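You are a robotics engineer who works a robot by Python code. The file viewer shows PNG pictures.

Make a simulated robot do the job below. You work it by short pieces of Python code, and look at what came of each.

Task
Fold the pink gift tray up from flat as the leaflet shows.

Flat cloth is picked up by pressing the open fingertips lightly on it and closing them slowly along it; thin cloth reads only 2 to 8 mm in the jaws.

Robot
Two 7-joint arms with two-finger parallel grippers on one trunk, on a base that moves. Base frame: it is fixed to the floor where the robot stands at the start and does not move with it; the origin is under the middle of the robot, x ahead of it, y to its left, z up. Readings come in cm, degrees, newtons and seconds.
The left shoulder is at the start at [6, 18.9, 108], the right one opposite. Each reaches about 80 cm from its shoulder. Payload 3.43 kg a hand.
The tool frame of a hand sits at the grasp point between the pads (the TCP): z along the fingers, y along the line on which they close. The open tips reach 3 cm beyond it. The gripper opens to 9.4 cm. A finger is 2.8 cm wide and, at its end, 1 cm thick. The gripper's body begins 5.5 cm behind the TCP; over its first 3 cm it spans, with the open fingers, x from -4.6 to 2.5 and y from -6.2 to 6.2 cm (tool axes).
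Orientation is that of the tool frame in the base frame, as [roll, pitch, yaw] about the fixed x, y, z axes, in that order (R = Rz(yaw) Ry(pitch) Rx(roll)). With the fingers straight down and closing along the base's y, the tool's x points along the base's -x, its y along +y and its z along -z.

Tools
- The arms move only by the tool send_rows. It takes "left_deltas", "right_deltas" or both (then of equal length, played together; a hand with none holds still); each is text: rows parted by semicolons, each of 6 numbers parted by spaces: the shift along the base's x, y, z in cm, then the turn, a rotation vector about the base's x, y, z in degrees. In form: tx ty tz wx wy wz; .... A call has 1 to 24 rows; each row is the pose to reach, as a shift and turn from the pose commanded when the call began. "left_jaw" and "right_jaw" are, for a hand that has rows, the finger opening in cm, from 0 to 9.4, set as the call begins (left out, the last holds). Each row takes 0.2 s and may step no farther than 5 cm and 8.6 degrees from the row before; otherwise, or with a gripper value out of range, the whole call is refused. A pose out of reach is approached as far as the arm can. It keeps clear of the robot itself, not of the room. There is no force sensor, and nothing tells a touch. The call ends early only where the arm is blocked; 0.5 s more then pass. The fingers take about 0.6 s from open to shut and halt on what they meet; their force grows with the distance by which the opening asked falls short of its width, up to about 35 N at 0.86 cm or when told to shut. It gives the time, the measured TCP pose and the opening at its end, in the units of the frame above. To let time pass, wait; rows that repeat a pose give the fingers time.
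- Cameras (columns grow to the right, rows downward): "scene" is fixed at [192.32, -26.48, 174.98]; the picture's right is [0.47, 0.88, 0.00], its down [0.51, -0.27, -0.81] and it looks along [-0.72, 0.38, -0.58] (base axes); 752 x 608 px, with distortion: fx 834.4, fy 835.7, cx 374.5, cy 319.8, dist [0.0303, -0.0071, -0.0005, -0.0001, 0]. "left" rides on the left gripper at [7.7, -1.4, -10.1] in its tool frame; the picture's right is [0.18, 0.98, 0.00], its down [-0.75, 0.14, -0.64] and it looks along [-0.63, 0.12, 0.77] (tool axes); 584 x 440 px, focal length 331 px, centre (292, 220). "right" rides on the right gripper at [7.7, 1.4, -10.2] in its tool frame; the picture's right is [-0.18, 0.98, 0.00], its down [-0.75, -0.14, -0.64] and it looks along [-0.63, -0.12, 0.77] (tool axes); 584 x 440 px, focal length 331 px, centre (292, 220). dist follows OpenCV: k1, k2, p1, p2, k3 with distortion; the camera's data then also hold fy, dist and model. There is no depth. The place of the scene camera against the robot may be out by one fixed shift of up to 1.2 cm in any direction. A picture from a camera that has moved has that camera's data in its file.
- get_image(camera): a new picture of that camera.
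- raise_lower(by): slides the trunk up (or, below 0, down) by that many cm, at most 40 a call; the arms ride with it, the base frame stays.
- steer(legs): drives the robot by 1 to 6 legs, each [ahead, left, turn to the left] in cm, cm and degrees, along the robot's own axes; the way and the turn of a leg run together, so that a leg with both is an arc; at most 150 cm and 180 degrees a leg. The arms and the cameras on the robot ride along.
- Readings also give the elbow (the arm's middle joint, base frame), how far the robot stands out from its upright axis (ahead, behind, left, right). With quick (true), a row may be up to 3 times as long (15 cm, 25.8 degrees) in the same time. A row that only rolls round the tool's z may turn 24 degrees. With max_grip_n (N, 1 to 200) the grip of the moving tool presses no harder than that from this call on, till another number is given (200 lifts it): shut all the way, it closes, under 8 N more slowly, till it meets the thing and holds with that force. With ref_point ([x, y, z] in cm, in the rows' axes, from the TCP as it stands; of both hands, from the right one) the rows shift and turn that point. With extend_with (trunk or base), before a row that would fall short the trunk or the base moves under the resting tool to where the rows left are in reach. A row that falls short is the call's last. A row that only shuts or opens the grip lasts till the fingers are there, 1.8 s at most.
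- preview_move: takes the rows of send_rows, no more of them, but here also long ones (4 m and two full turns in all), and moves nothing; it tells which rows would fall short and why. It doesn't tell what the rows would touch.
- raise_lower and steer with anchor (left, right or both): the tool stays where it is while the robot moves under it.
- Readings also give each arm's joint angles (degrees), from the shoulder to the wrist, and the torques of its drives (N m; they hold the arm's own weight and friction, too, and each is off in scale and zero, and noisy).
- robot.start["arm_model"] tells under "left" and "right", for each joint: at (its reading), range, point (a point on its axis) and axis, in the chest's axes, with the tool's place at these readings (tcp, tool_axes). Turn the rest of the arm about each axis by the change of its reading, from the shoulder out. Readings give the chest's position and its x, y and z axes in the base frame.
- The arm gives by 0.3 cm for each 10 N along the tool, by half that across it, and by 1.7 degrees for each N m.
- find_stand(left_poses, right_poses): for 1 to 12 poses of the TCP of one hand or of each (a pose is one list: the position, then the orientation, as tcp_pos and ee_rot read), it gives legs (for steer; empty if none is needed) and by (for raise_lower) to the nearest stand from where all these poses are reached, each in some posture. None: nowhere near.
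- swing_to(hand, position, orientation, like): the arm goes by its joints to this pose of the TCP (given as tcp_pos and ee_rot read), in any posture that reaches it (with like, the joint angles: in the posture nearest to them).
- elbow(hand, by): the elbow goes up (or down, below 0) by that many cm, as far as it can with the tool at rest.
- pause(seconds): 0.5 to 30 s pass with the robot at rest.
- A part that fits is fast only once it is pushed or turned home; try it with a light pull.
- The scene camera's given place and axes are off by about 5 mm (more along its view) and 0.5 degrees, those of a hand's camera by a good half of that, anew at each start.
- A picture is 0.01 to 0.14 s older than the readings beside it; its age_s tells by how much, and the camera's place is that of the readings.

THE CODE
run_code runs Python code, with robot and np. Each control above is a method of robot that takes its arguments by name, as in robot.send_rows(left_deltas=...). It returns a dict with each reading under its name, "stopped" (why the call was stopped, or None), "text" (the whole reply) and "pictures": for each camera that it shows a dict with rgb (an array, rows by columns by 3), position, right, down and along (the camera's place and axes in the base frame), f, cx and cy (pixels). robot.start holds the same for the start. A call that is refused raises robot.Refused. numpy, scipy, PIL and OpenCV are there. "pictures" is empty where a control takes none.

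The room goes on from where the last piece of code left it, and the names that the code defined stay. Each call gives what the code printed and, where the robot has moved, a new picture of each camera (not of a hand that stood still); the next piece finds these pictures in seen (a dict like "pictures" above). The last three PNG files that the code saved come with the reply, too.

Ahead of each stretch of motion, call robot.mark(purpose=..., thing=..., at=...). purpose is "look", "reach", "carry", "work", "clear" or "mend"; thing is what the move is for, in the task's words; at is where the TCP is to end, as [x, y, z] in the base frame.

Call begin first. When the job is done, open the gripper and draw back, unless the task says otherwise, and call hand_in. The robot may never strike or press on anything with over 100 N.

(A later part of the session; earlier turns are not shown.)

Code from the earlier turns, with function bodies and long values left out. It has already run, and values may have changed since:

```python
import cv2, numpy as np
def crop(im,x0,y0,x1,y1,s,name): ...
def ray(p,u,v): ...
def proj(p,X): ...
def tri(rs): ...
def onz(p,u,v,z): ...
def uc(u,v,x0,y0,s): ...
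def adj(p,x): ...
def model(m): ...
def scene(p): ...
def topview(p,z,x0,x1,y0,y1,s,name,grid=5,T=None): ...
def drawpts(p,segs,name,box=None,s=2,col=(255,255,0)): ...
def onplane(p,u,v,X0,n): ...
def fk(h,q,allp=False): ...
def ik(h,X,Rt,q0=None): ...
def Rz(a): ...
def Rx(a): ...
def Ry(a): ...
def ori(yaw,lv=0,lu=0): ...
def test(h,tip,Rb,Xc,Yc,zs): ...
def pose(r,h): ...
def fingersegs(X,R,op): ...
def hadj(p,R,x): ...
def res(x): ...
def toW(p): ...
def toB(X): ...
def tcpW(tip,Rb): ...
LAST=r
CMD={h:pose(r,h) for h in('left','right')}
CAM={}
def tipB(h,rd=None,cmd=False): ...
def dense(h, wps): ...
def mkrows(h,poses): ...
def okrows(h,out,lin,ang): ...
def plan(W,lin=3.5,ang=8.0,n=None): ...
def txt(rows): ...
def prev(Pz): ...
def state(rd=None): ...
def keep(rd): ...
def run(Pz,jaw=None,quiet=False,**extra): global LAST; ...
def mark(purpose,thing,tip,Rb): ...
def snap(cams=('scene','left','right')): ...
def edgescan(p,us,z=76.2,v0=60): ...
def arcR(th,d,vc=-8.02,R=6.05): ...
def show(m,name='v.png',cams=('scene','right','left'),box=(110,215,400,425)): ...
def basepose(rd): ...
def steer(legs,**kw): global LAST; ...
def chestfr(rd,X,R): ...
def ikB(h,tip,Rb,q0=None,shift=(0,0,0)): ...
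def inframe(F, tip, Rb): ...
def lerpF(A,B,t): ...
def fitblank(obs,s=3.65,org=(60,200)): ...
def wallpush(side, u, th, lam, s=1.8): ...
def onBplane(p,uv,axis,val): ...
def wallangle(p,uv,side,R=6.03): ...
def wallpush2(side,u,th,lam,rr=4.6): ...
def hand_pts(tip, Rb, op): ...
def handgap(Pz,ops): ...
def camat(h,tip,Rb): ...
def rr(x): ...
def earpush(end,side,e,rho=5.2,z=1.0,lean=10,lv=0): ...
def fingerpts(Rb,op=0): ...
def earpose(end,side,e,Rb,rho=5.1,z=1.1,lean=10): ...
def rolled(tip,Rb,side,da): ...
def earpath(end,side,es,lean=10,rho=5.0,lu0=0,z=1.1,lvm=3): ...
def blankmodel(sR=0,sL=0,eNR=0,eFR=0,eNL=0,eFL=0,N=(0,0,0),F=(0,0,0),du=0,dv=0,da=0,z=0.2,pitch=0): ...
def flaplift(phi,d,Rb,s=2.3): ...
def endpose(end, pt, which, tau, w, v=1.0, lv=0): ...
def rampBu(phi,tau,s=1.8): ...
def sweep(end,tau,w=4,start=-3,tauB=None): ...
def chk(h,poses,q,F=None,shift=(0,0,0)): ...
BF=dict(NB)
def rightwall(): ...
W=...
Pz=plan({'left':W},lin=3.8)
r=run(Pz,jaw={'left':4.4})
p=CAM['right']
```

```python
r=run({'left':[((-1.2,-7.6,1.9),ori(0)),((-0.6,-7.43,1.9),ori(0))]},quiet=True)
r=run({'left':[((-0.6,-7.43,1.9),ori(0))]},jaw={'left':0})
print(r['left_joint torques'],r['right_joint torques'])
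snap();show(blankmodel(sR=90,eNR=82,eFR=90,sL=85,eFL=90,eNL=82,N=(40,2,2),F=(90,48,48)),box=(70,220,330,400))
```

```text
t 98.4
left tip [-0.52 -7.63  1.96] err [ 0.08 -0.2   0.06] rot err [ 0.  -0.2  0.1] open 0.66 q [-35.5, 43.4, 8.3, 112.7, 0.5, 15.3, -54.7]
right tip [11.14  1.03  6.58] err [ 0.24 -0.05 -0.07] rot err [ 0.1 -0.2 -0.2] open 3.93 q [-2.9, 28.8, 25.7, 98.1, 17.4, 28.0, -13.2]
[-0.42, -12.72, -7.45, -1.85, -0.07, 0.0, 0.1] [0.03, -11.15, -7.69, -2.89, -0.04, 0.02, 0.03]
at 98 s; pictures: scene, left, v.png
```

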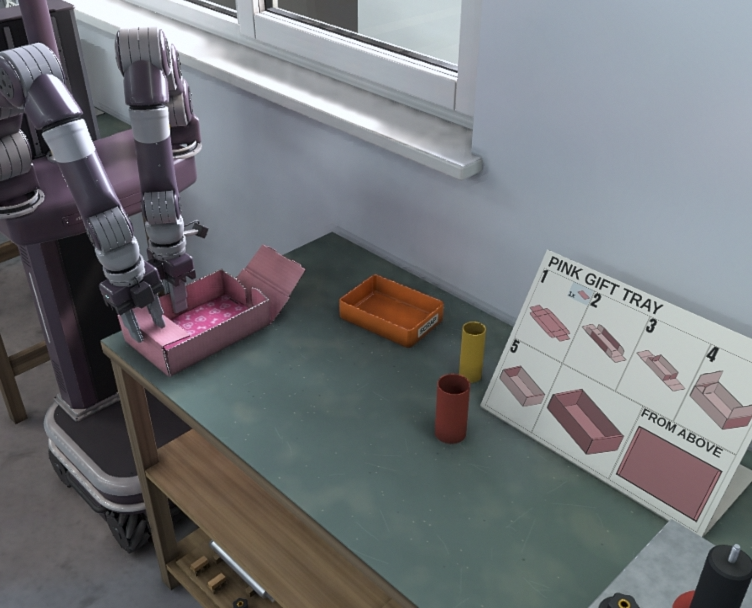

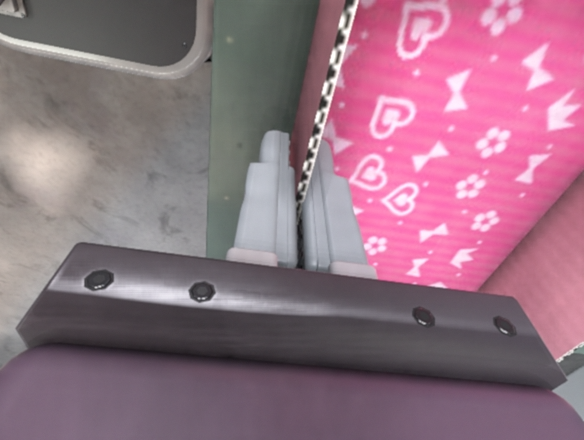

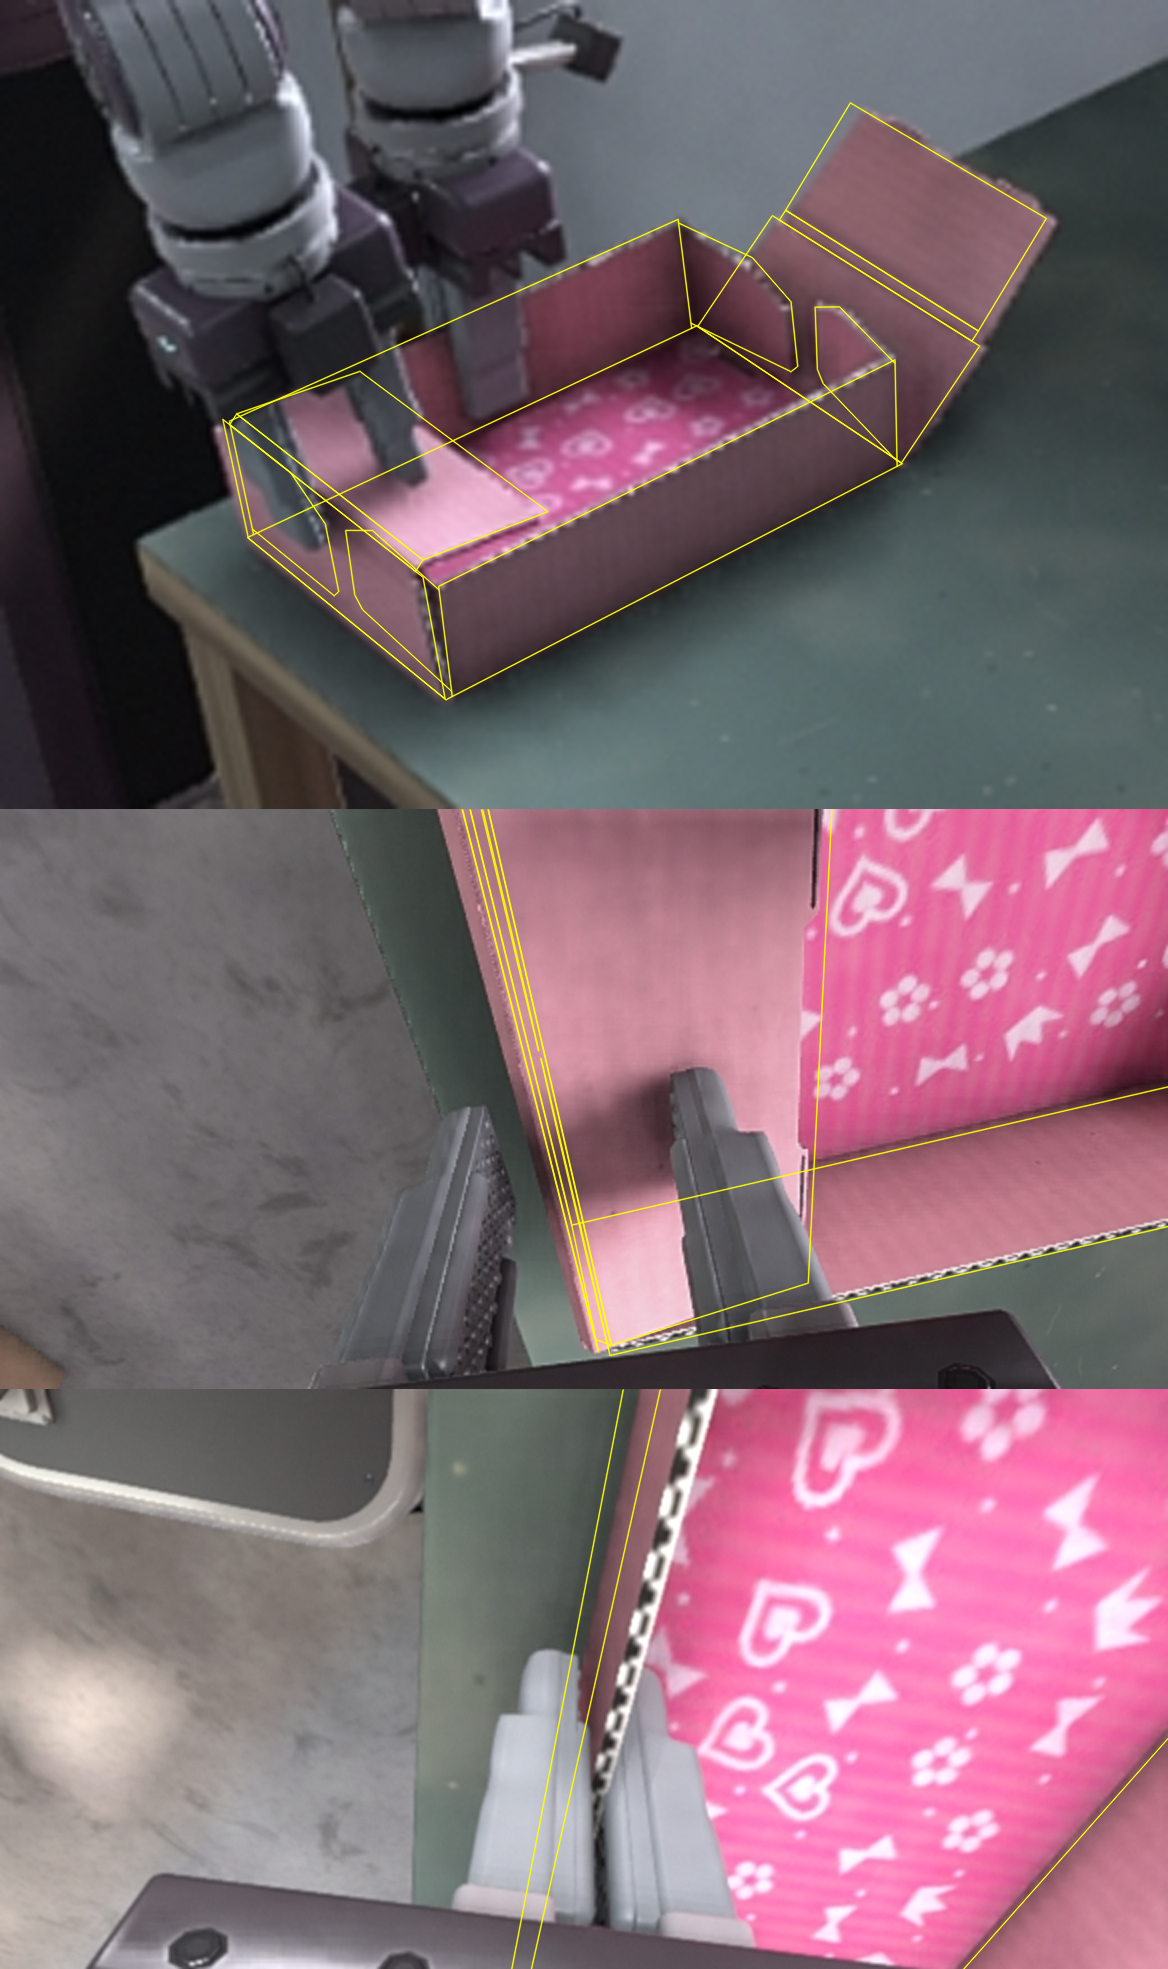

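```python
X,R=pose(LAST,'right');CMD['right']=(X+[0,0,-.07],R)
PR=[endpose(1,(x,z),'Pl',t,3.95) for x,z,t in((.65,6.1,7),(.42,5.7,5),(.42,5.1,2.5),(.48,4.5,0))]
Pz={'right':PR};prev(Pz);print(handgap(Pz,{'left':.6,'right':4}))
mark('work','pink gift tray: roll the far inner wall down',*PR[-1])
r=run(Pz);print(r['left_joint torques'],r['right_joint torques'])
snap();show(blankmodel(sR=90,eNR=82,eFR=90,sL=85,eFL=90,eNL=82,N=(40,2,2),F=(90,62,62)),box=(70,220,330,400),cams=('scene','right'))
```

```text
4 rows; every row is in reach
[4.1 3.7 3.4 3.2]
t 99.5
left tip [-0.54 -7.64  1.96] err [ 0.06 -0.21  0.06] rot err [ 0.  -0.1  0.1] open 0.66 q [-35.6, 43.5, 8.3, 112.7, 0.1, 15.4, -54.2]
right tip [10.52  1.13  4.48] err [-0.03  0.13 -0.02] rot err [ 0.3 -0.1 -0.1] open 3.93 q [-8.7, 32.1, 25.0, 97.6, -0.5, 24.9, 9.1]
[0.28, -12.85, -6.99, -1.9, 0.3, 0.01, -0.2] [-0.3, -11.43, -7.62, -2.72, -0.06, 0.01, -0.04]
at 100 s; pictures: scene, right, v.png
```

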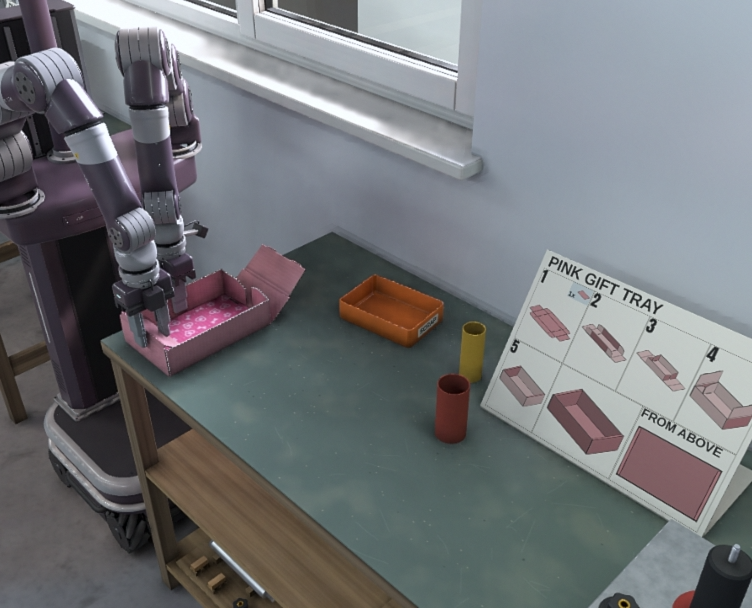

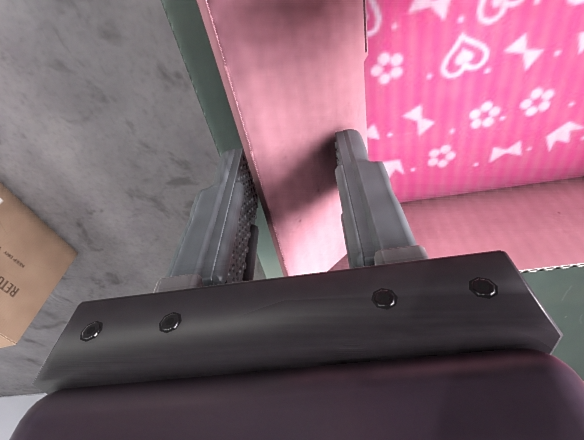

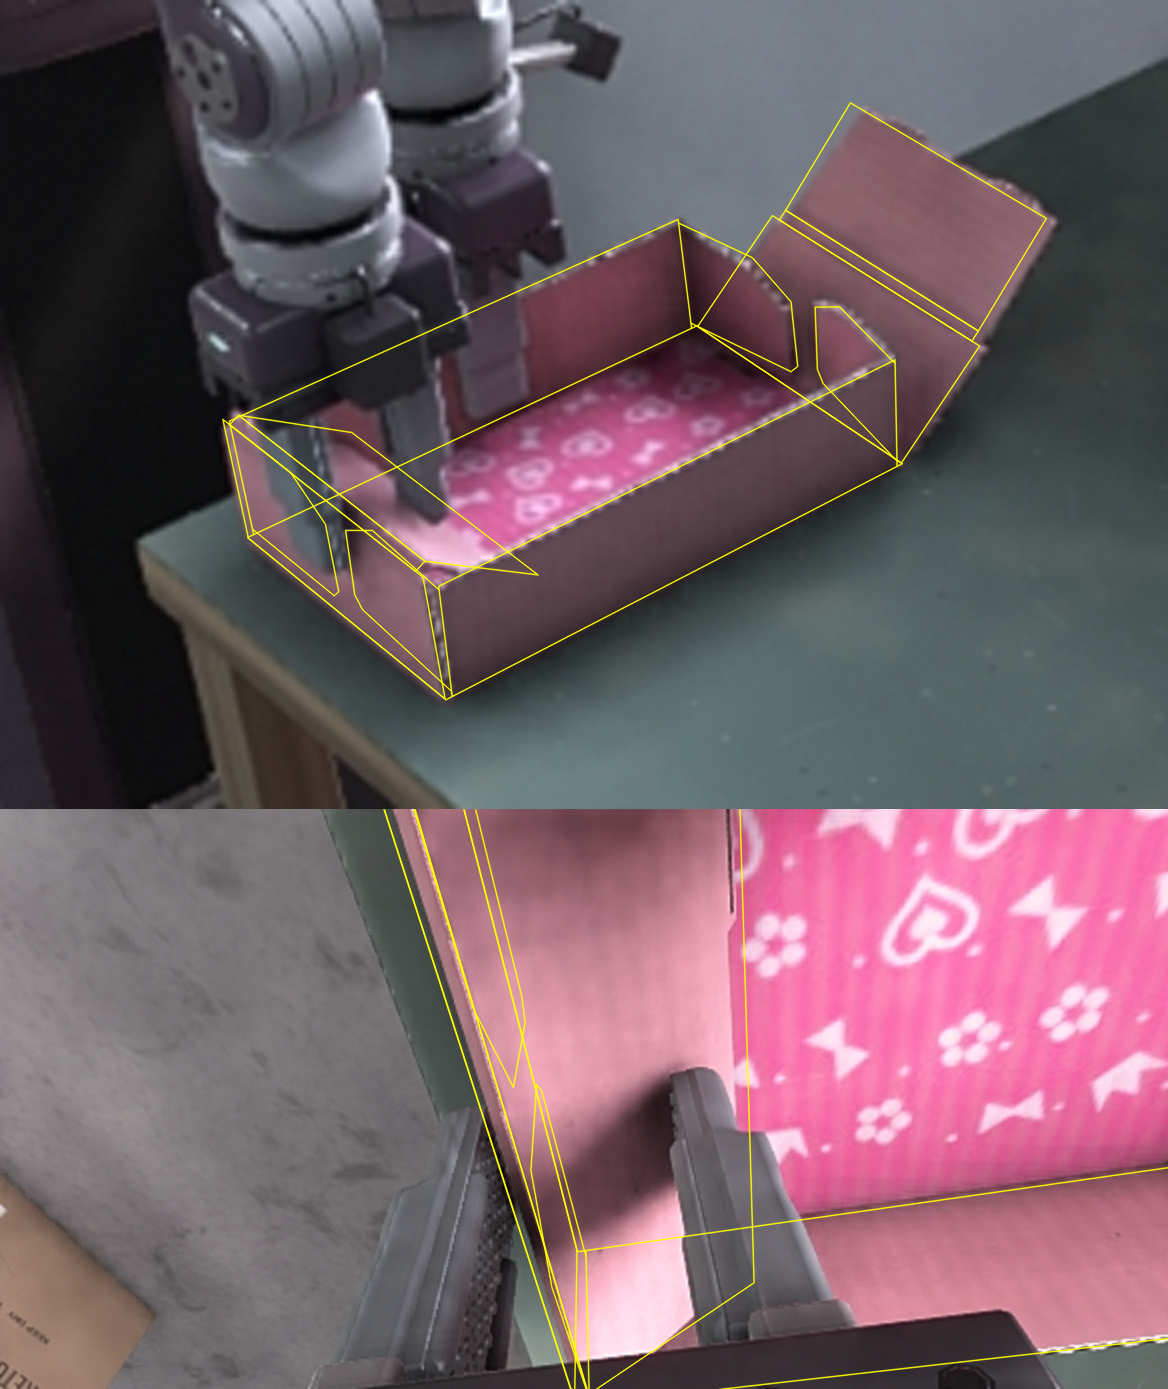

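```python
import inspect
snap()
state()
from PIL import Image
for c in ['scene','left','right']:
    Image.fromarray(CAM[c]['rgb']).save(f'/tmp/now_{c}.png')
```

```text
left tip [-0.54 -7.64  1.96] err [ 0.06 -0.21  0.06] rot err [ 0.  -0.1  0.1] open 0.66 q [-35.6, 43.5, 8.3, 112.7, 0.1, 15.4, -54.2]
right tip [10.52  1.13  4.48] err [-0.03  0.13 -0.02] rot err [ 0.3 -0.1 -0.1] open 3.93 q [-8.7, 32.1, 25.0, 97.6, -0.5, 24.9, 9.1]
at 100 s; pictures: now_scene.png, now_left.png, now_right.png
```

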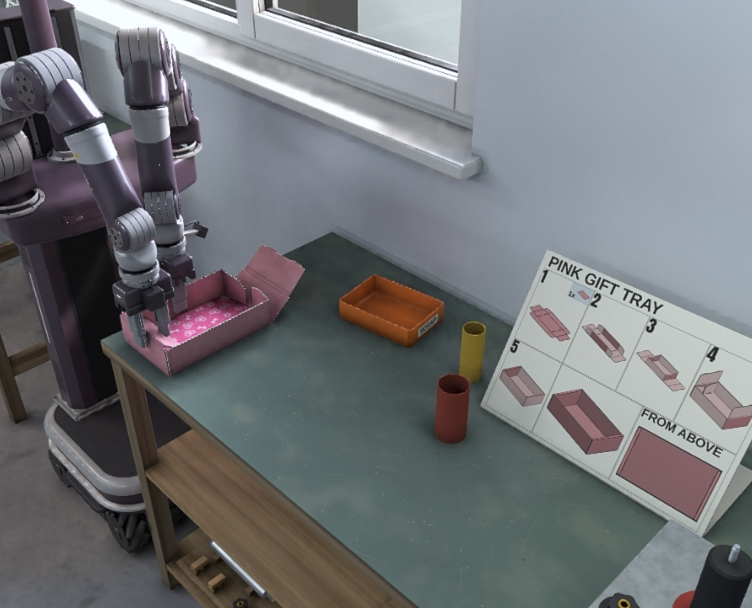

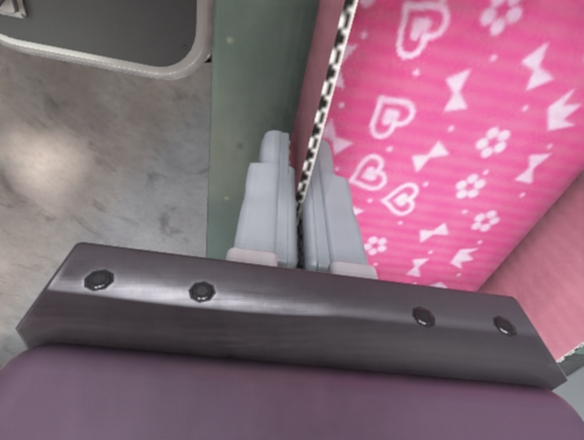

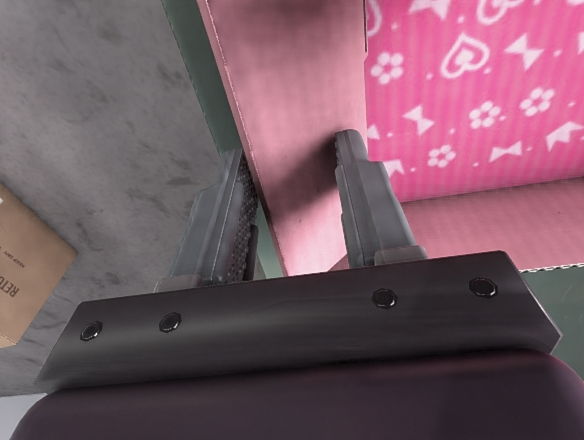

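```python
W=[endpose(1,(0.48,3.3),'Pl',0,3.95),endpose(1,(0.6,2.5),'Pl',0,3.95),endpose(1,(1.0,1.9),'Pl',0,3.95)]
Pz=plan({'right':W},n=4)
print(handgap(Pz,{'left':0.66,'right':3.95}))
mark('work','far inner wall: roll it down',*W[-1])
rd=run(Pz)
print({k:v for k,v in rd.items() if 'torq' in k})
snap()
show(blankmodel(90,88,90,90,90,90,N=(40,0,0),F=(90,90,65)),box=(70,220,330,400))
```

```text
[3.2 3.2 3.3 3.5]
t 101.3
left tip [-0.52 -7.63  1.96] err [ 0.08 -0.2   0.06] rot err [-0.  -0.1 -0.1] open 0.66 q [-35.6, 43.4, 8.3, 112.8, 0.1, 15.3, -54.3]
right tip [11.01  1.04  1.83] err [-0.06  0.04 -0.07] rot err [ 0.3 -0.2 -0.1] open 3.9 q [-8.1, 35.7, 26.5, 95.8, -0.9, 21.7, 8.8]
{'left_joint torques': [0.34, -12.08, -6.83, -1.63, 0.16, 0.24, -0.12], 'right_joint torques': [0.28, -12.17, -8.16, -2.78, -0.08, 0.04, -0.05]}
at 101 s; pictures: scene, right, v.png
```

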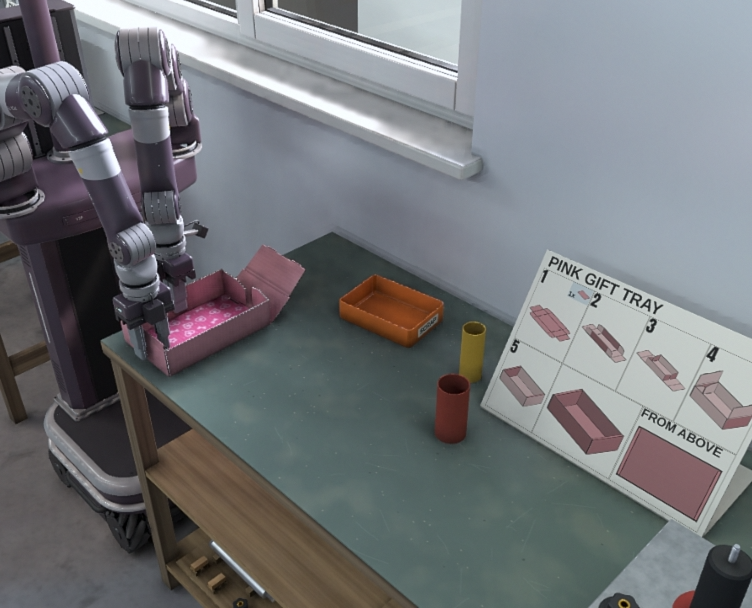

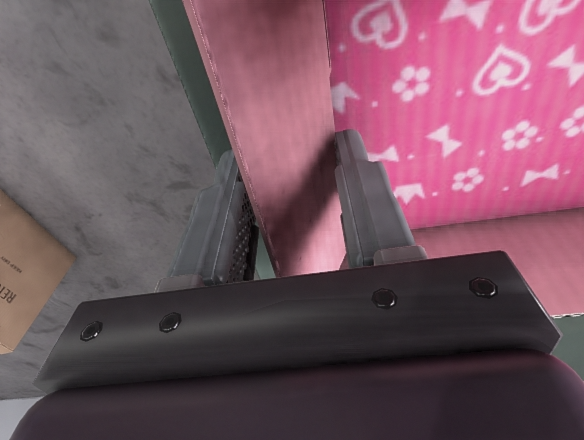

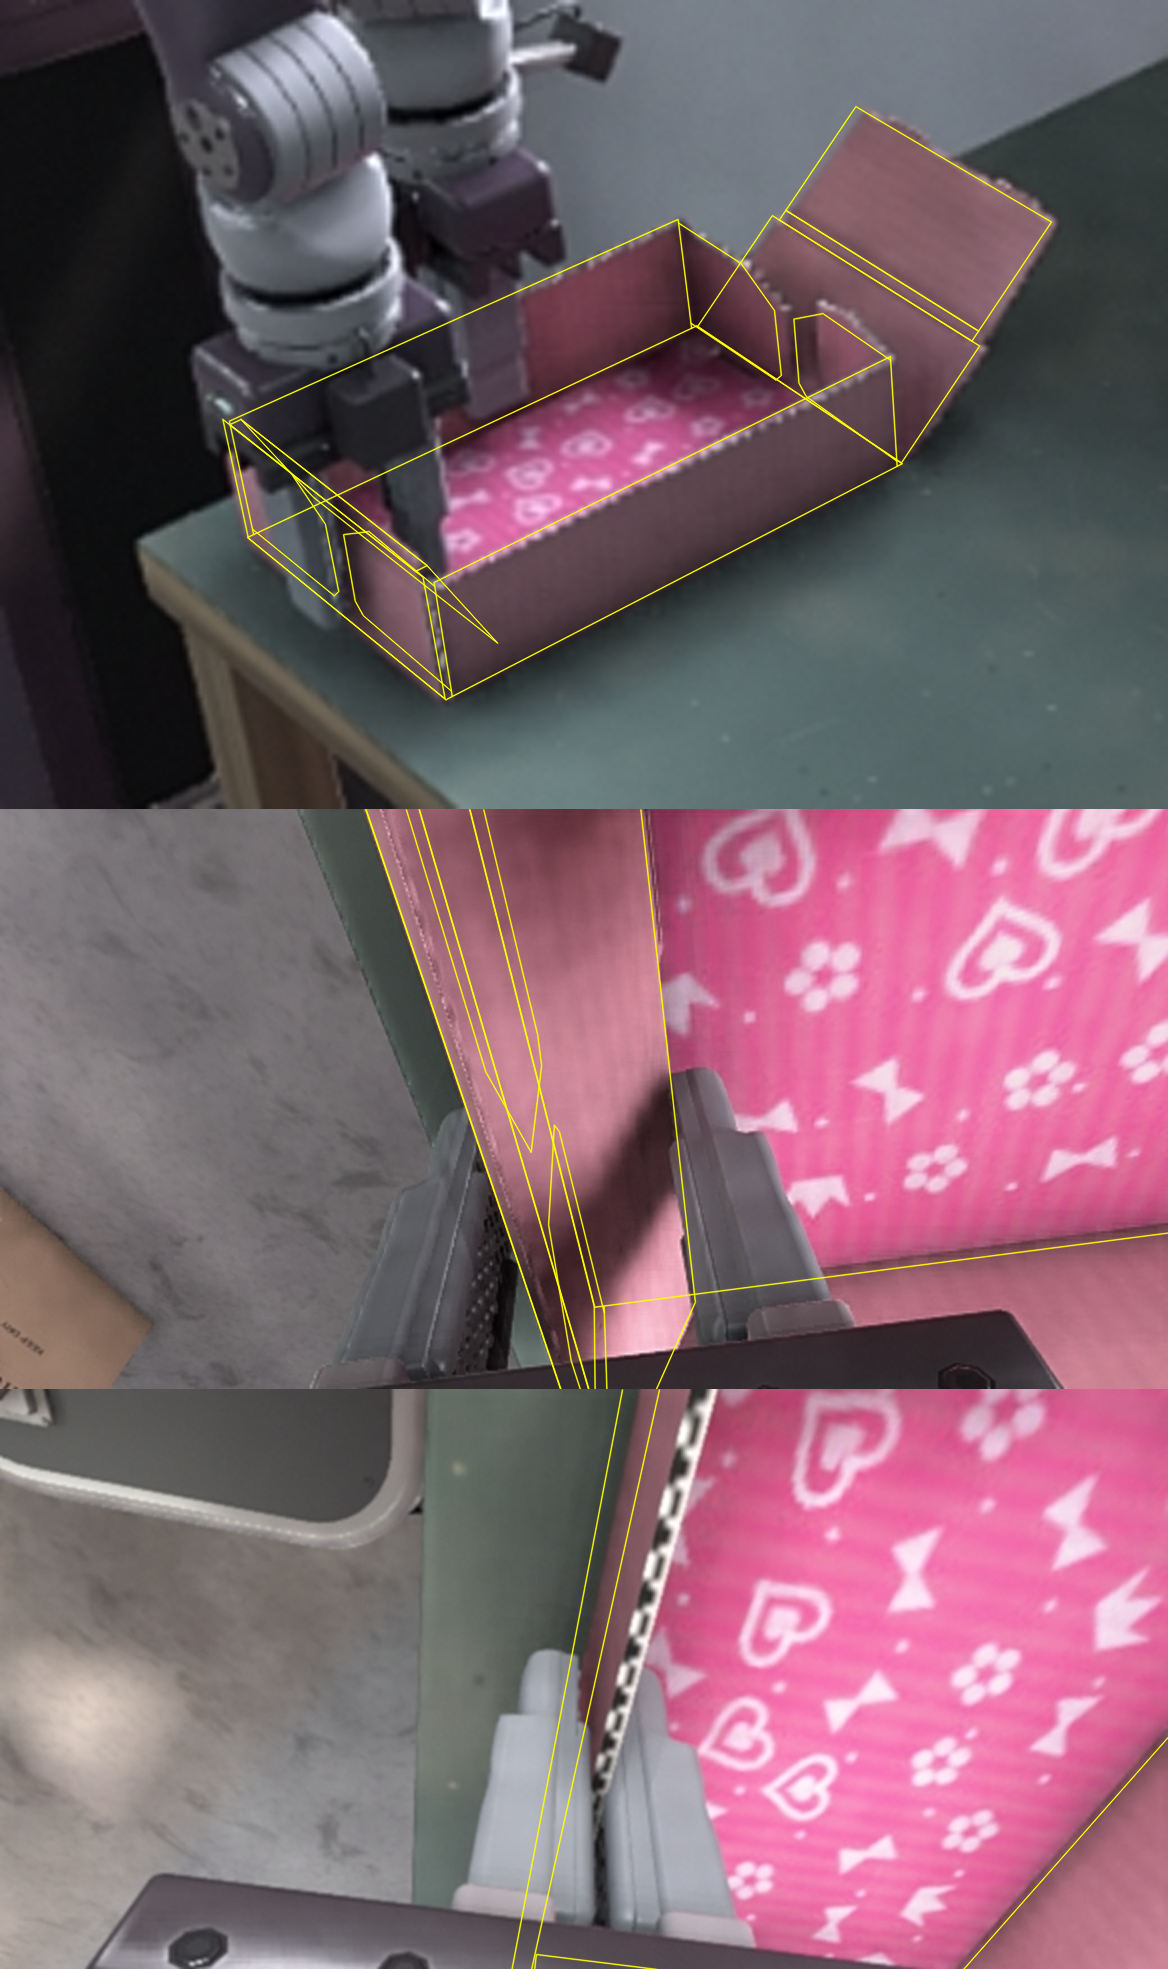

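```python
W=[(np.array([11.75,1.0,1.3]),ori(90))]
Pz=plan({'right':W},n=2)
Pz['right']=Pz['right']+[Pz['right'][-1]]*2
mark('work','far inner wall: press it out against the ears',*W[-1])
rd=run(Pz,jaw={'right':0},max_grip_n=7.5)
print(rd['text'])
snap()
show(None,box=(70,220,330,400))
```

```text
t 102.5
left tip [-0.25 -7.46  1.97] err [ 0.35 -0.03  0.07] rot err [-0.  -0.2 -0.5] open 0.66 q [-35.7, 43.4, 8.3, 112.7, 0.4, 15.2, -54.9]
right tip [11.61  1.04  1.32] err [-0.14  0.04  0.02] rot err [ 0.5 -0.1 -0.3] open 2.44 q [-7.1, 36.2, 26.9, 95.7, -0.5, 20.8, 7.6]
time: 102.5
left_tcp_pos: [49.21, 2.54, 80.97]
left_ee_rot: [180.0, 0.2, 106.0]
left_opening: 0.66
left_joint angles: [-35.7, 43.4, 8.3, 112.7, 0.4, 15.2, -54.9]
left_joint torques: [2.04, -11.33, -5.56, -0.2, 0.15, 0.91, 0.29]
left_elbow: [38.86, 6.18, 126.66]
right_tcp_pos: [60.7, -6.43, 80.32]
right_ee_rot: [-179.9, 0.5, -163.8]
right_opening: 2.44
right_joint angles: [-7.1, 36.2, 26.9, 95.7, -0.5, 20.8, 7.6]
right_joint torques: [2.13, -12.66, -8.21, -2.96, -0.53, -0.04, -0.01]
right_elbow: [48.42, -11.83, 125.0]
right joints allow a turn about the tool's z of: [160.0, -180.0]
trunk travel left (down, up): [-65.3, 33.7]
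robot x, y, heading: [14.54, -5.31, 16.3]
stands out: [48.7, 26.1, 28.0, 26.3]
chest position: [14.67, -5.22, 108.0]
chest axes: [[0.9603, 0.2791, -0.0017], [-0.2791, 0.9603, 0.0006], [0.0018, -0.0001, 1.0]]
at 103 s; pictures: scene, right, v.png
```

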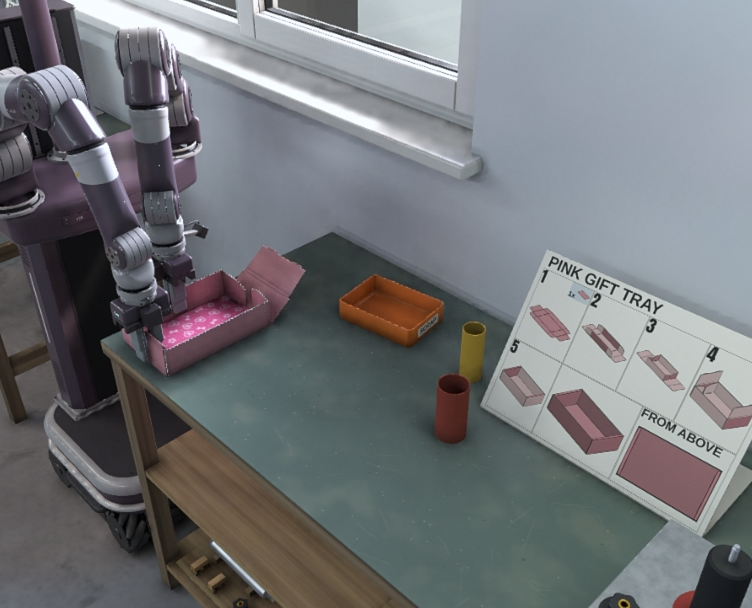

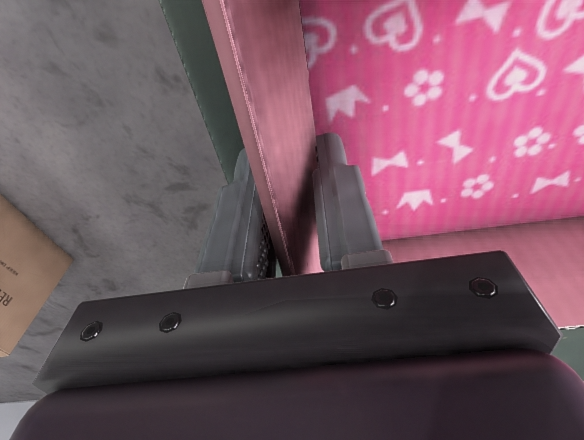

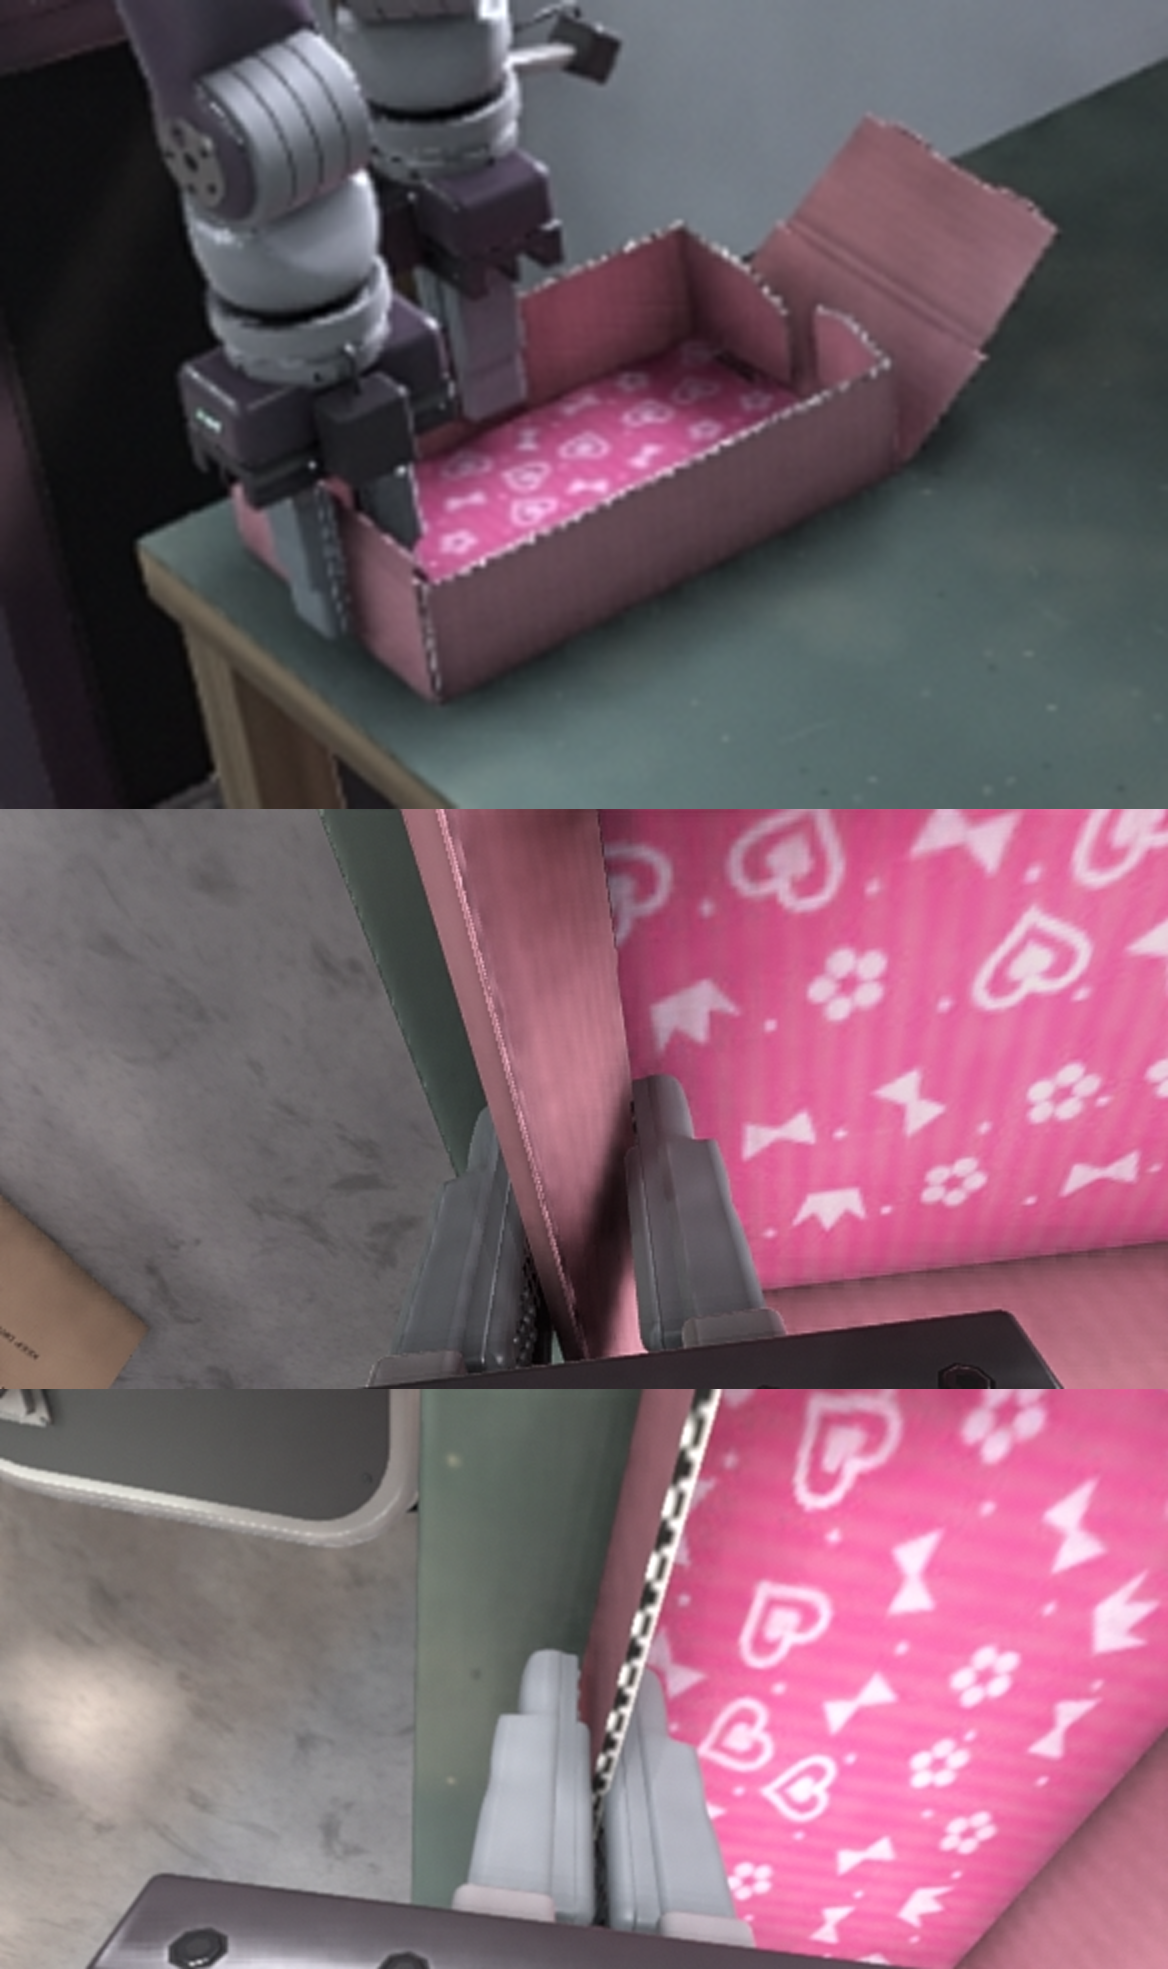

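```python
Pz={'right':[(np.array([11.75,1.0,1.3]),ori(90))]*2}
rd=run(Pz,jaw={'right':0},max_grip_n=20)
print(rd['text'])
snap()
show(None,box=(70,220,330,400))
```

```text
t 104.9
left tip [-0.55 -7.53  1.96] err [ 0.05 -0.1   0.06] rot err [-0.  -0.2 -0.2] open 0.66 q [-35.6, 43.3, 8.4, 112.9, 0.4, 15.2, -54.7]
right tip [11.72  1.04  1.15] err [-0.03  0.04 -0.15] rot err [ 0.3  0.1 -0.3] open 1.42 q [-7.0, 36.5, 26.9, 95.5, -0.3, 20.8, 7.3]
time: 104.9
left_tcp_pos: [49.06, 2.81, 80.96]
left_ee_rot: [180.0, 0.2, 106.3]
left_opening: 0.66
left_joint angles: [-35.6, 43.3, 8.4, 112.9, 0.4, 15.2, -54.7]
left_joint torques: [0.72, -11.91, -6.61, -1.73, 0.4, 0.43, 0.02]
left_elbow: [38.88, 6.11, 126.72]
right_tcp_pos: [60.75, -6.54, 80.15]
right_ee_rot: [179.9, 0.3, -163.8]
right_opening: 1.42
right_joint angles: [-7.0, 36.5, 26.9, 95.5, -0.3, 20.8, 7.3]
right_joint torques: [0.56, -13.6, -8.22, -2.39, -0.28, 0.26, -0.06]
right_elbow: [48.17, -11.4, 124.96]
right joints allow a turn about the tool's z of: [160.0, -180.0]
trunk travel left (down, up): [-65.3, 33.7]
robot x, y, heading: [14.54, -5.32, 16.3]
stands out: [48.8, 26.1, 28.0, 26.2]
chest position: [14.68, -5.22, 108.0]
chest axes: [[0.9603, 0.2791, -0.0018], [-0.2791, 0.9603, 0.0005], [0.0019, 0.0, 1.0]]
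at 105 s; pictures: scene, right, v.png
```

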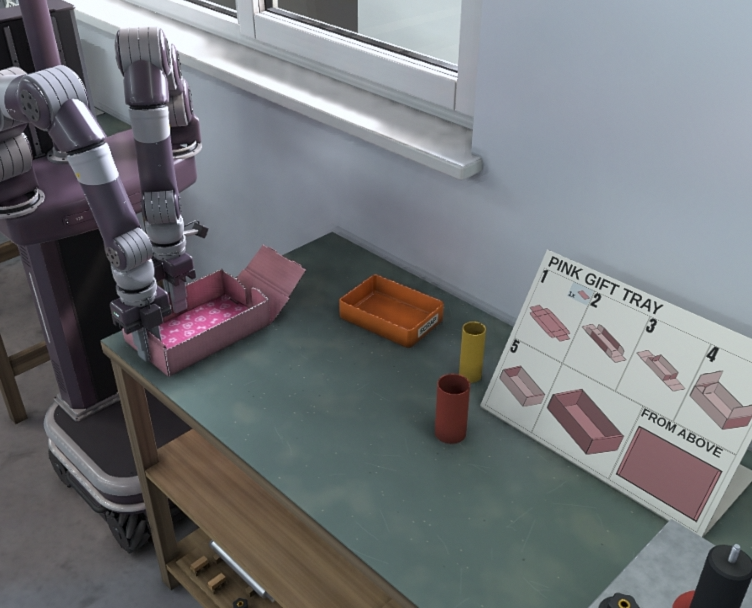

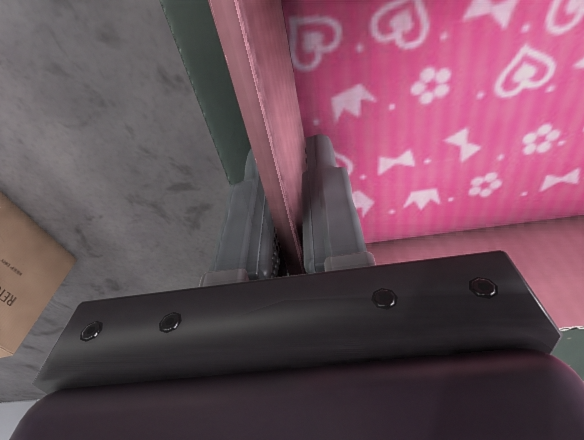

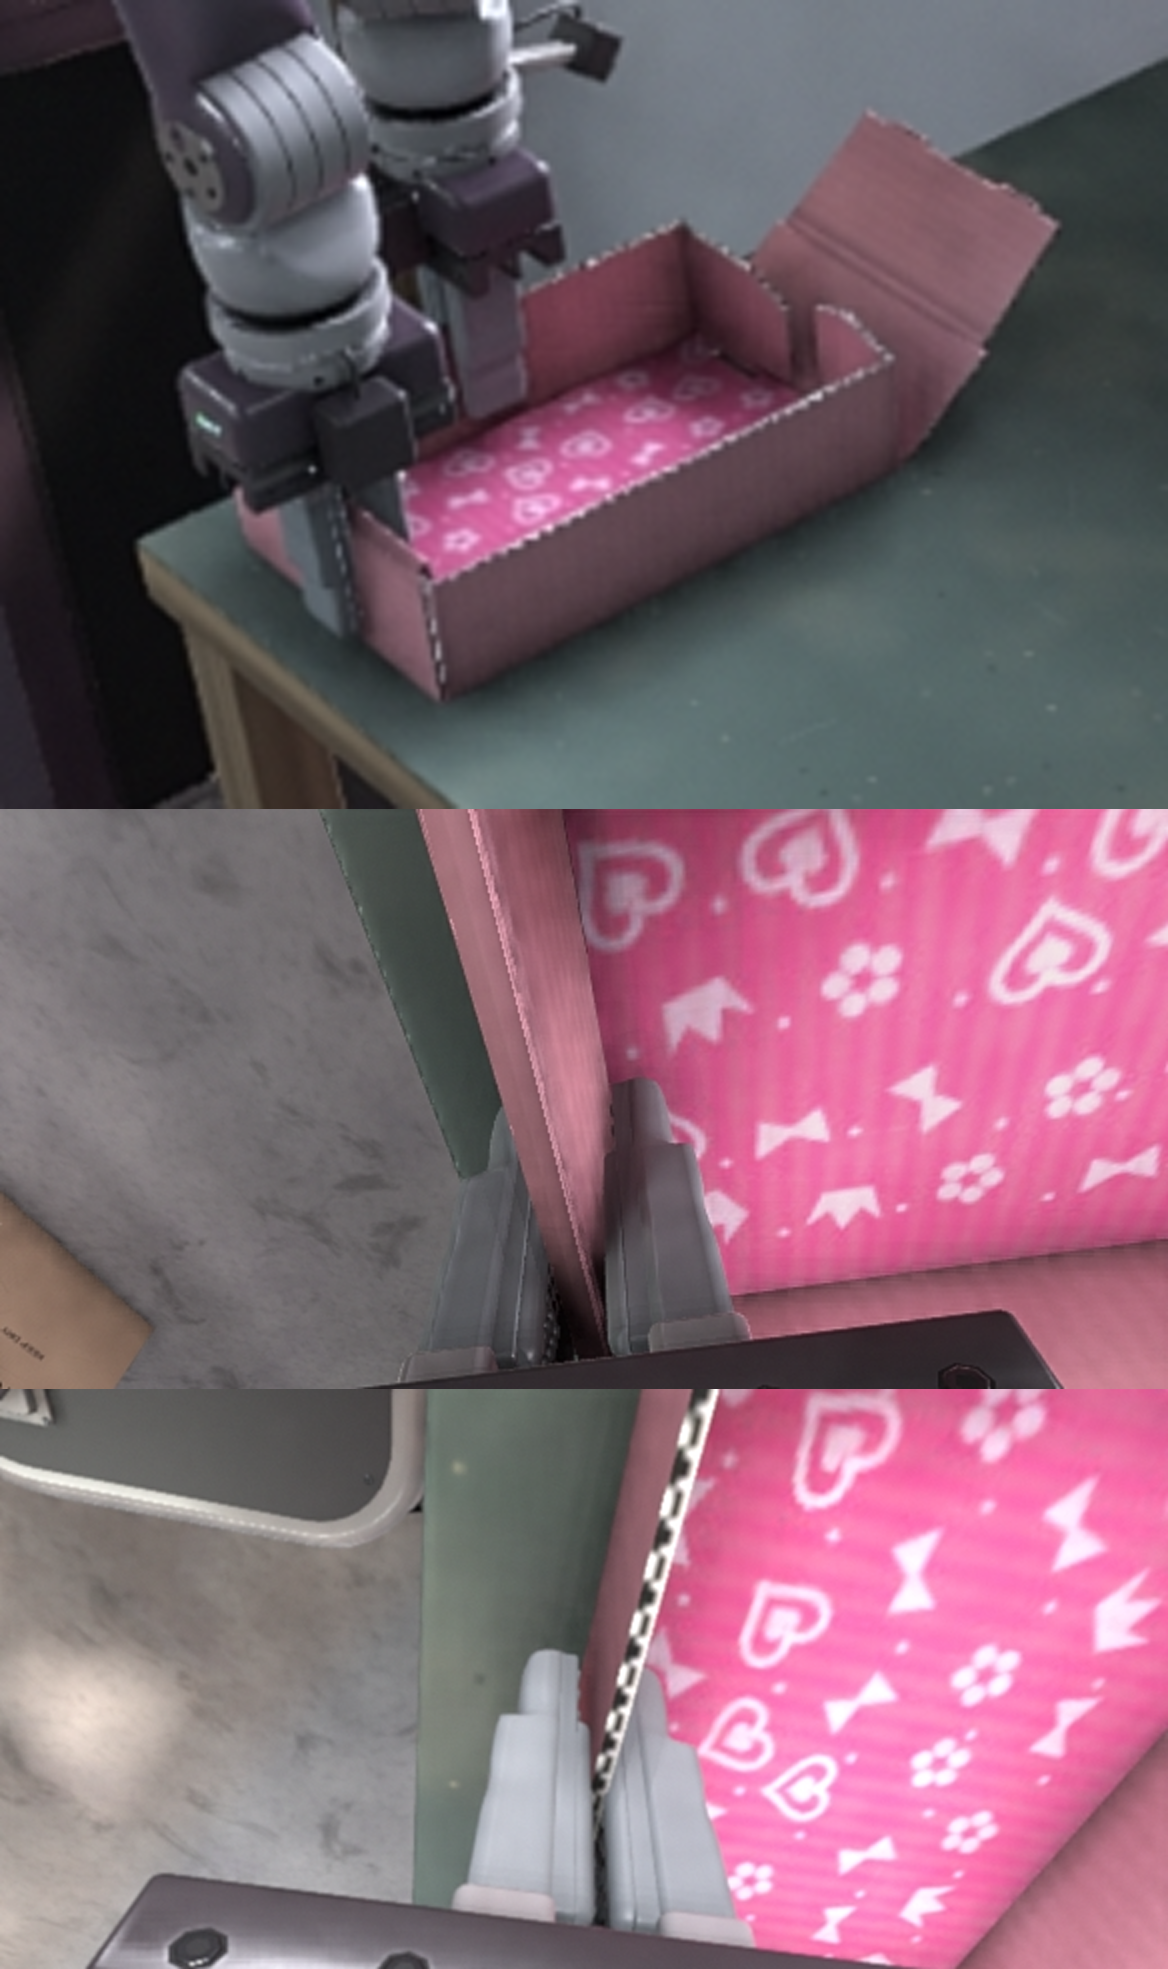

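```python
im=CAM['right']['rgb']
a=Image.fromarray(im[0:220,190:360]).resize((170*5,220*5),Image.LANCZOS);a.save('z1.png')
# model lines: slot / tabs
def seg(*p): return toW(np.array(p,float))
segs=[seg([11.3,-7.2,0.2],[11.3,7.2,0.2]),seg([11.3,-6.2,0.2],[11.0,-6.2,0.2]),seg([11.3,-3,0.2],[11.0,-3,0.2]),seg([11.3,-7.2,6.8],[11.3,7.2,6.8]),seg([12.2,-7.2,6.8],[12.2,7.2,6.8])]
Image.fromarray(drawpts(CAM['right'],segs,None,(190,0,360,220),5)).save('z2.png')
```

```text
at 105 s; pictures: z1.png, z2.png
```

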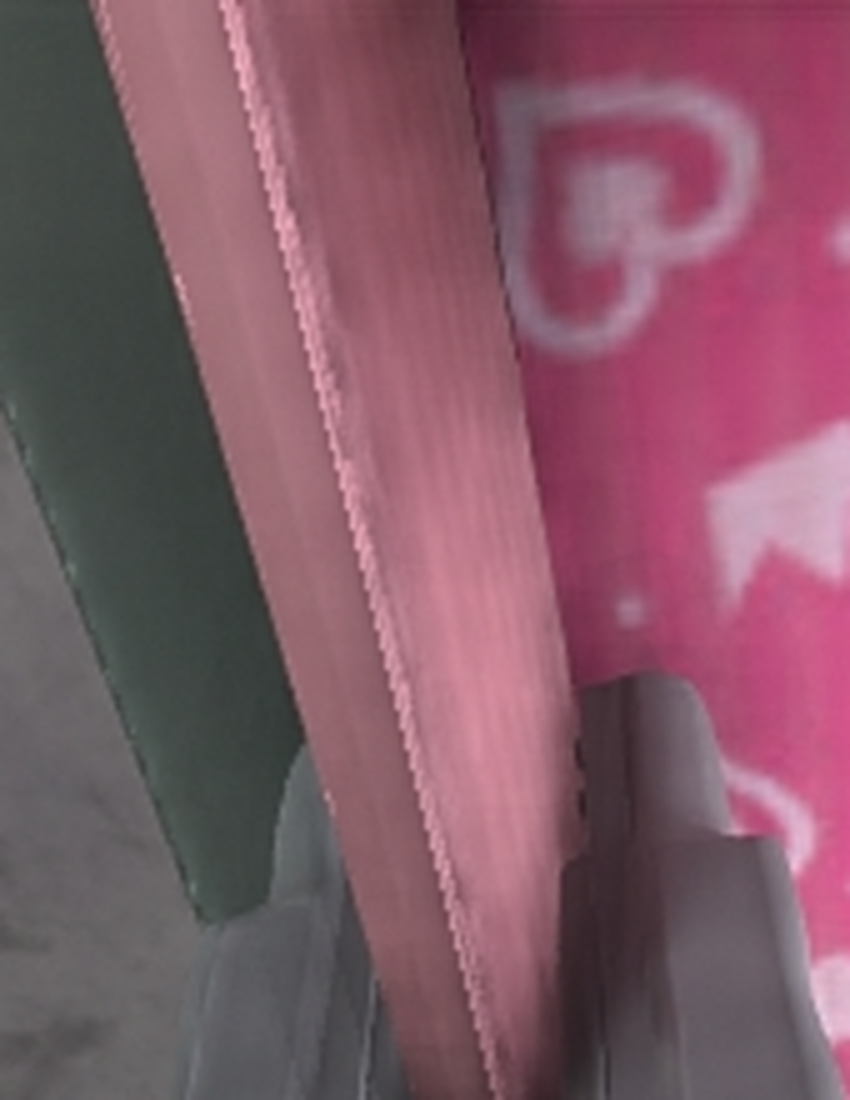

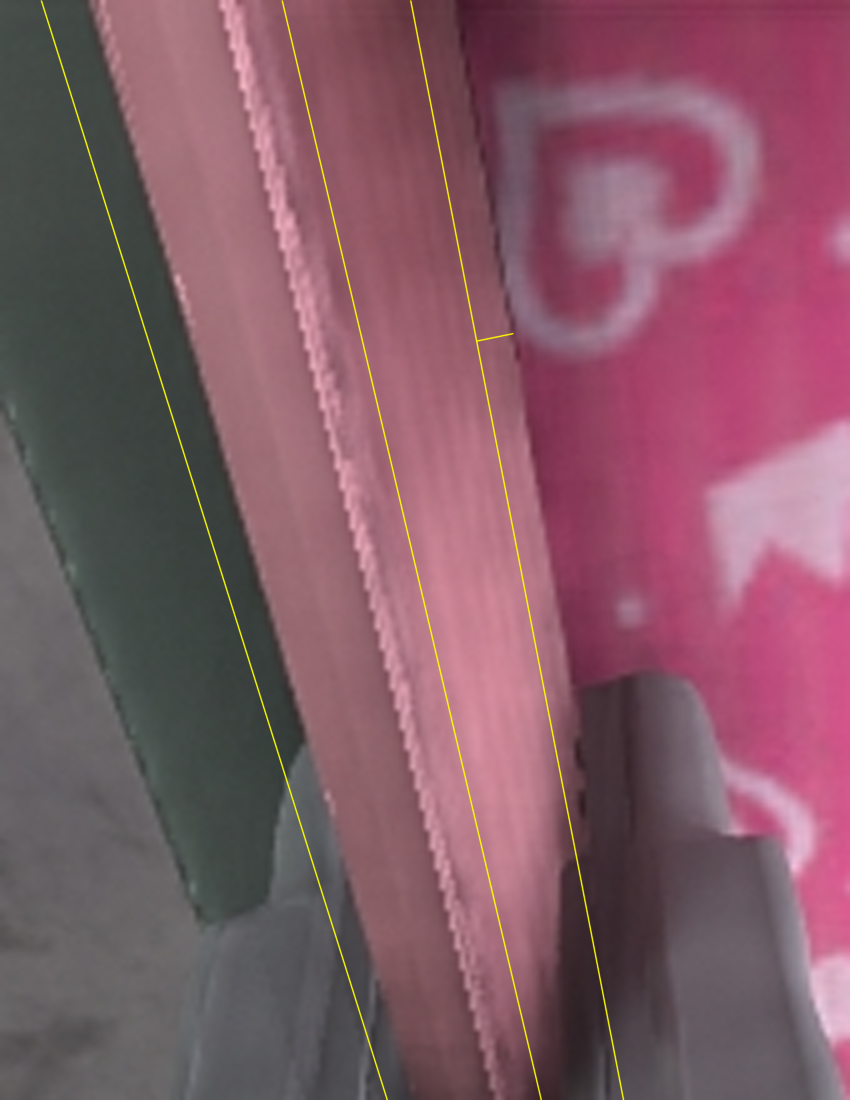

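```python
Pz={'right':[(np.array([11.75,1.0,1.2]),ori(90)),(np.array([11.75,1.0,1.05]),ori(90)),(np.array([11.75,1.0,0.85]),ori(90))]}
mark('work','far inner wall: press it out and down into its slots',*Pz['right'][-1])
rd=run(Pz,jaw={'right':0},max_grip_n=200)
print(rd['text'])
snap()
show(None,box=(70,220,330,400))
Image.fromarray(drawpts(CAM['right'],segs,None,(190,0,360,220),5)).save('z2.png')
```

```text
t 105.9
left tip [-0.59 -7.55  1.93] err [ 0.01 -0.12  0.03] rot err [ 0.1 -0.1  0. ] open 0.66 q [-35.6, 43.5, 8.4, 112.7, 0.2, 15.3, -54.4]
right tip [11.63  1.07  1.01] err [-0.12  0.07  0.16] rot err [ 0.3 -0.  -0.3] open 1.23 q [-7.0, 36.7, 26.9, 95.3, -0.5, 20.8, 7.5]
time: 105.9
left_tcp_pos: [49.02, 2.83, 80.93]
left_ee_rot: [179.9, 0.1, 106.5]
left_opening: 0.66
left_joint angles: [-35.6, 43.5, 8.4, 112.7, 0.2, 15.3, -54.4]
left_joint torques: [0.45, -12.05, -6.97, -1.99, 0.16, 0.04, 0.13]
left_elbow: [38.81, 6.29, 126.31]
right_tcp_pos: [60.75, -6.44, 80.01]
right_ee_rot: [-180.0, 0.3, -163.8]
right_opening: 1.23
right_joint angles: [-7.0, 36.7, 26.9, 95.3, -0.5, 20.8, 7.5]
right_joint torques: [0.95, -9.68, -5.84, -1.6, -0.24, 0.04, 0.01]
right_elbow: [48.59, -11.56, 124.57]
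right joints allow a turn about the tool's z of: [160.0, -180.0]
trunk travel left (down, up): [-65.3, 33.7]
robot x, y, heading: [14.54, -5.32, 16.3]
stands out: [48.8, 26.1, 28.0, 26.2]
chest position: [14.61, -5.22, 108.02]
chest axes: [[0.9603, 0.2791, -0.0012], [-0.2791, 0.9603, 0.0004], [0.0013, 0.0, 1.0]]
at 106 s; pictures: scene, v.png, z2.png
```

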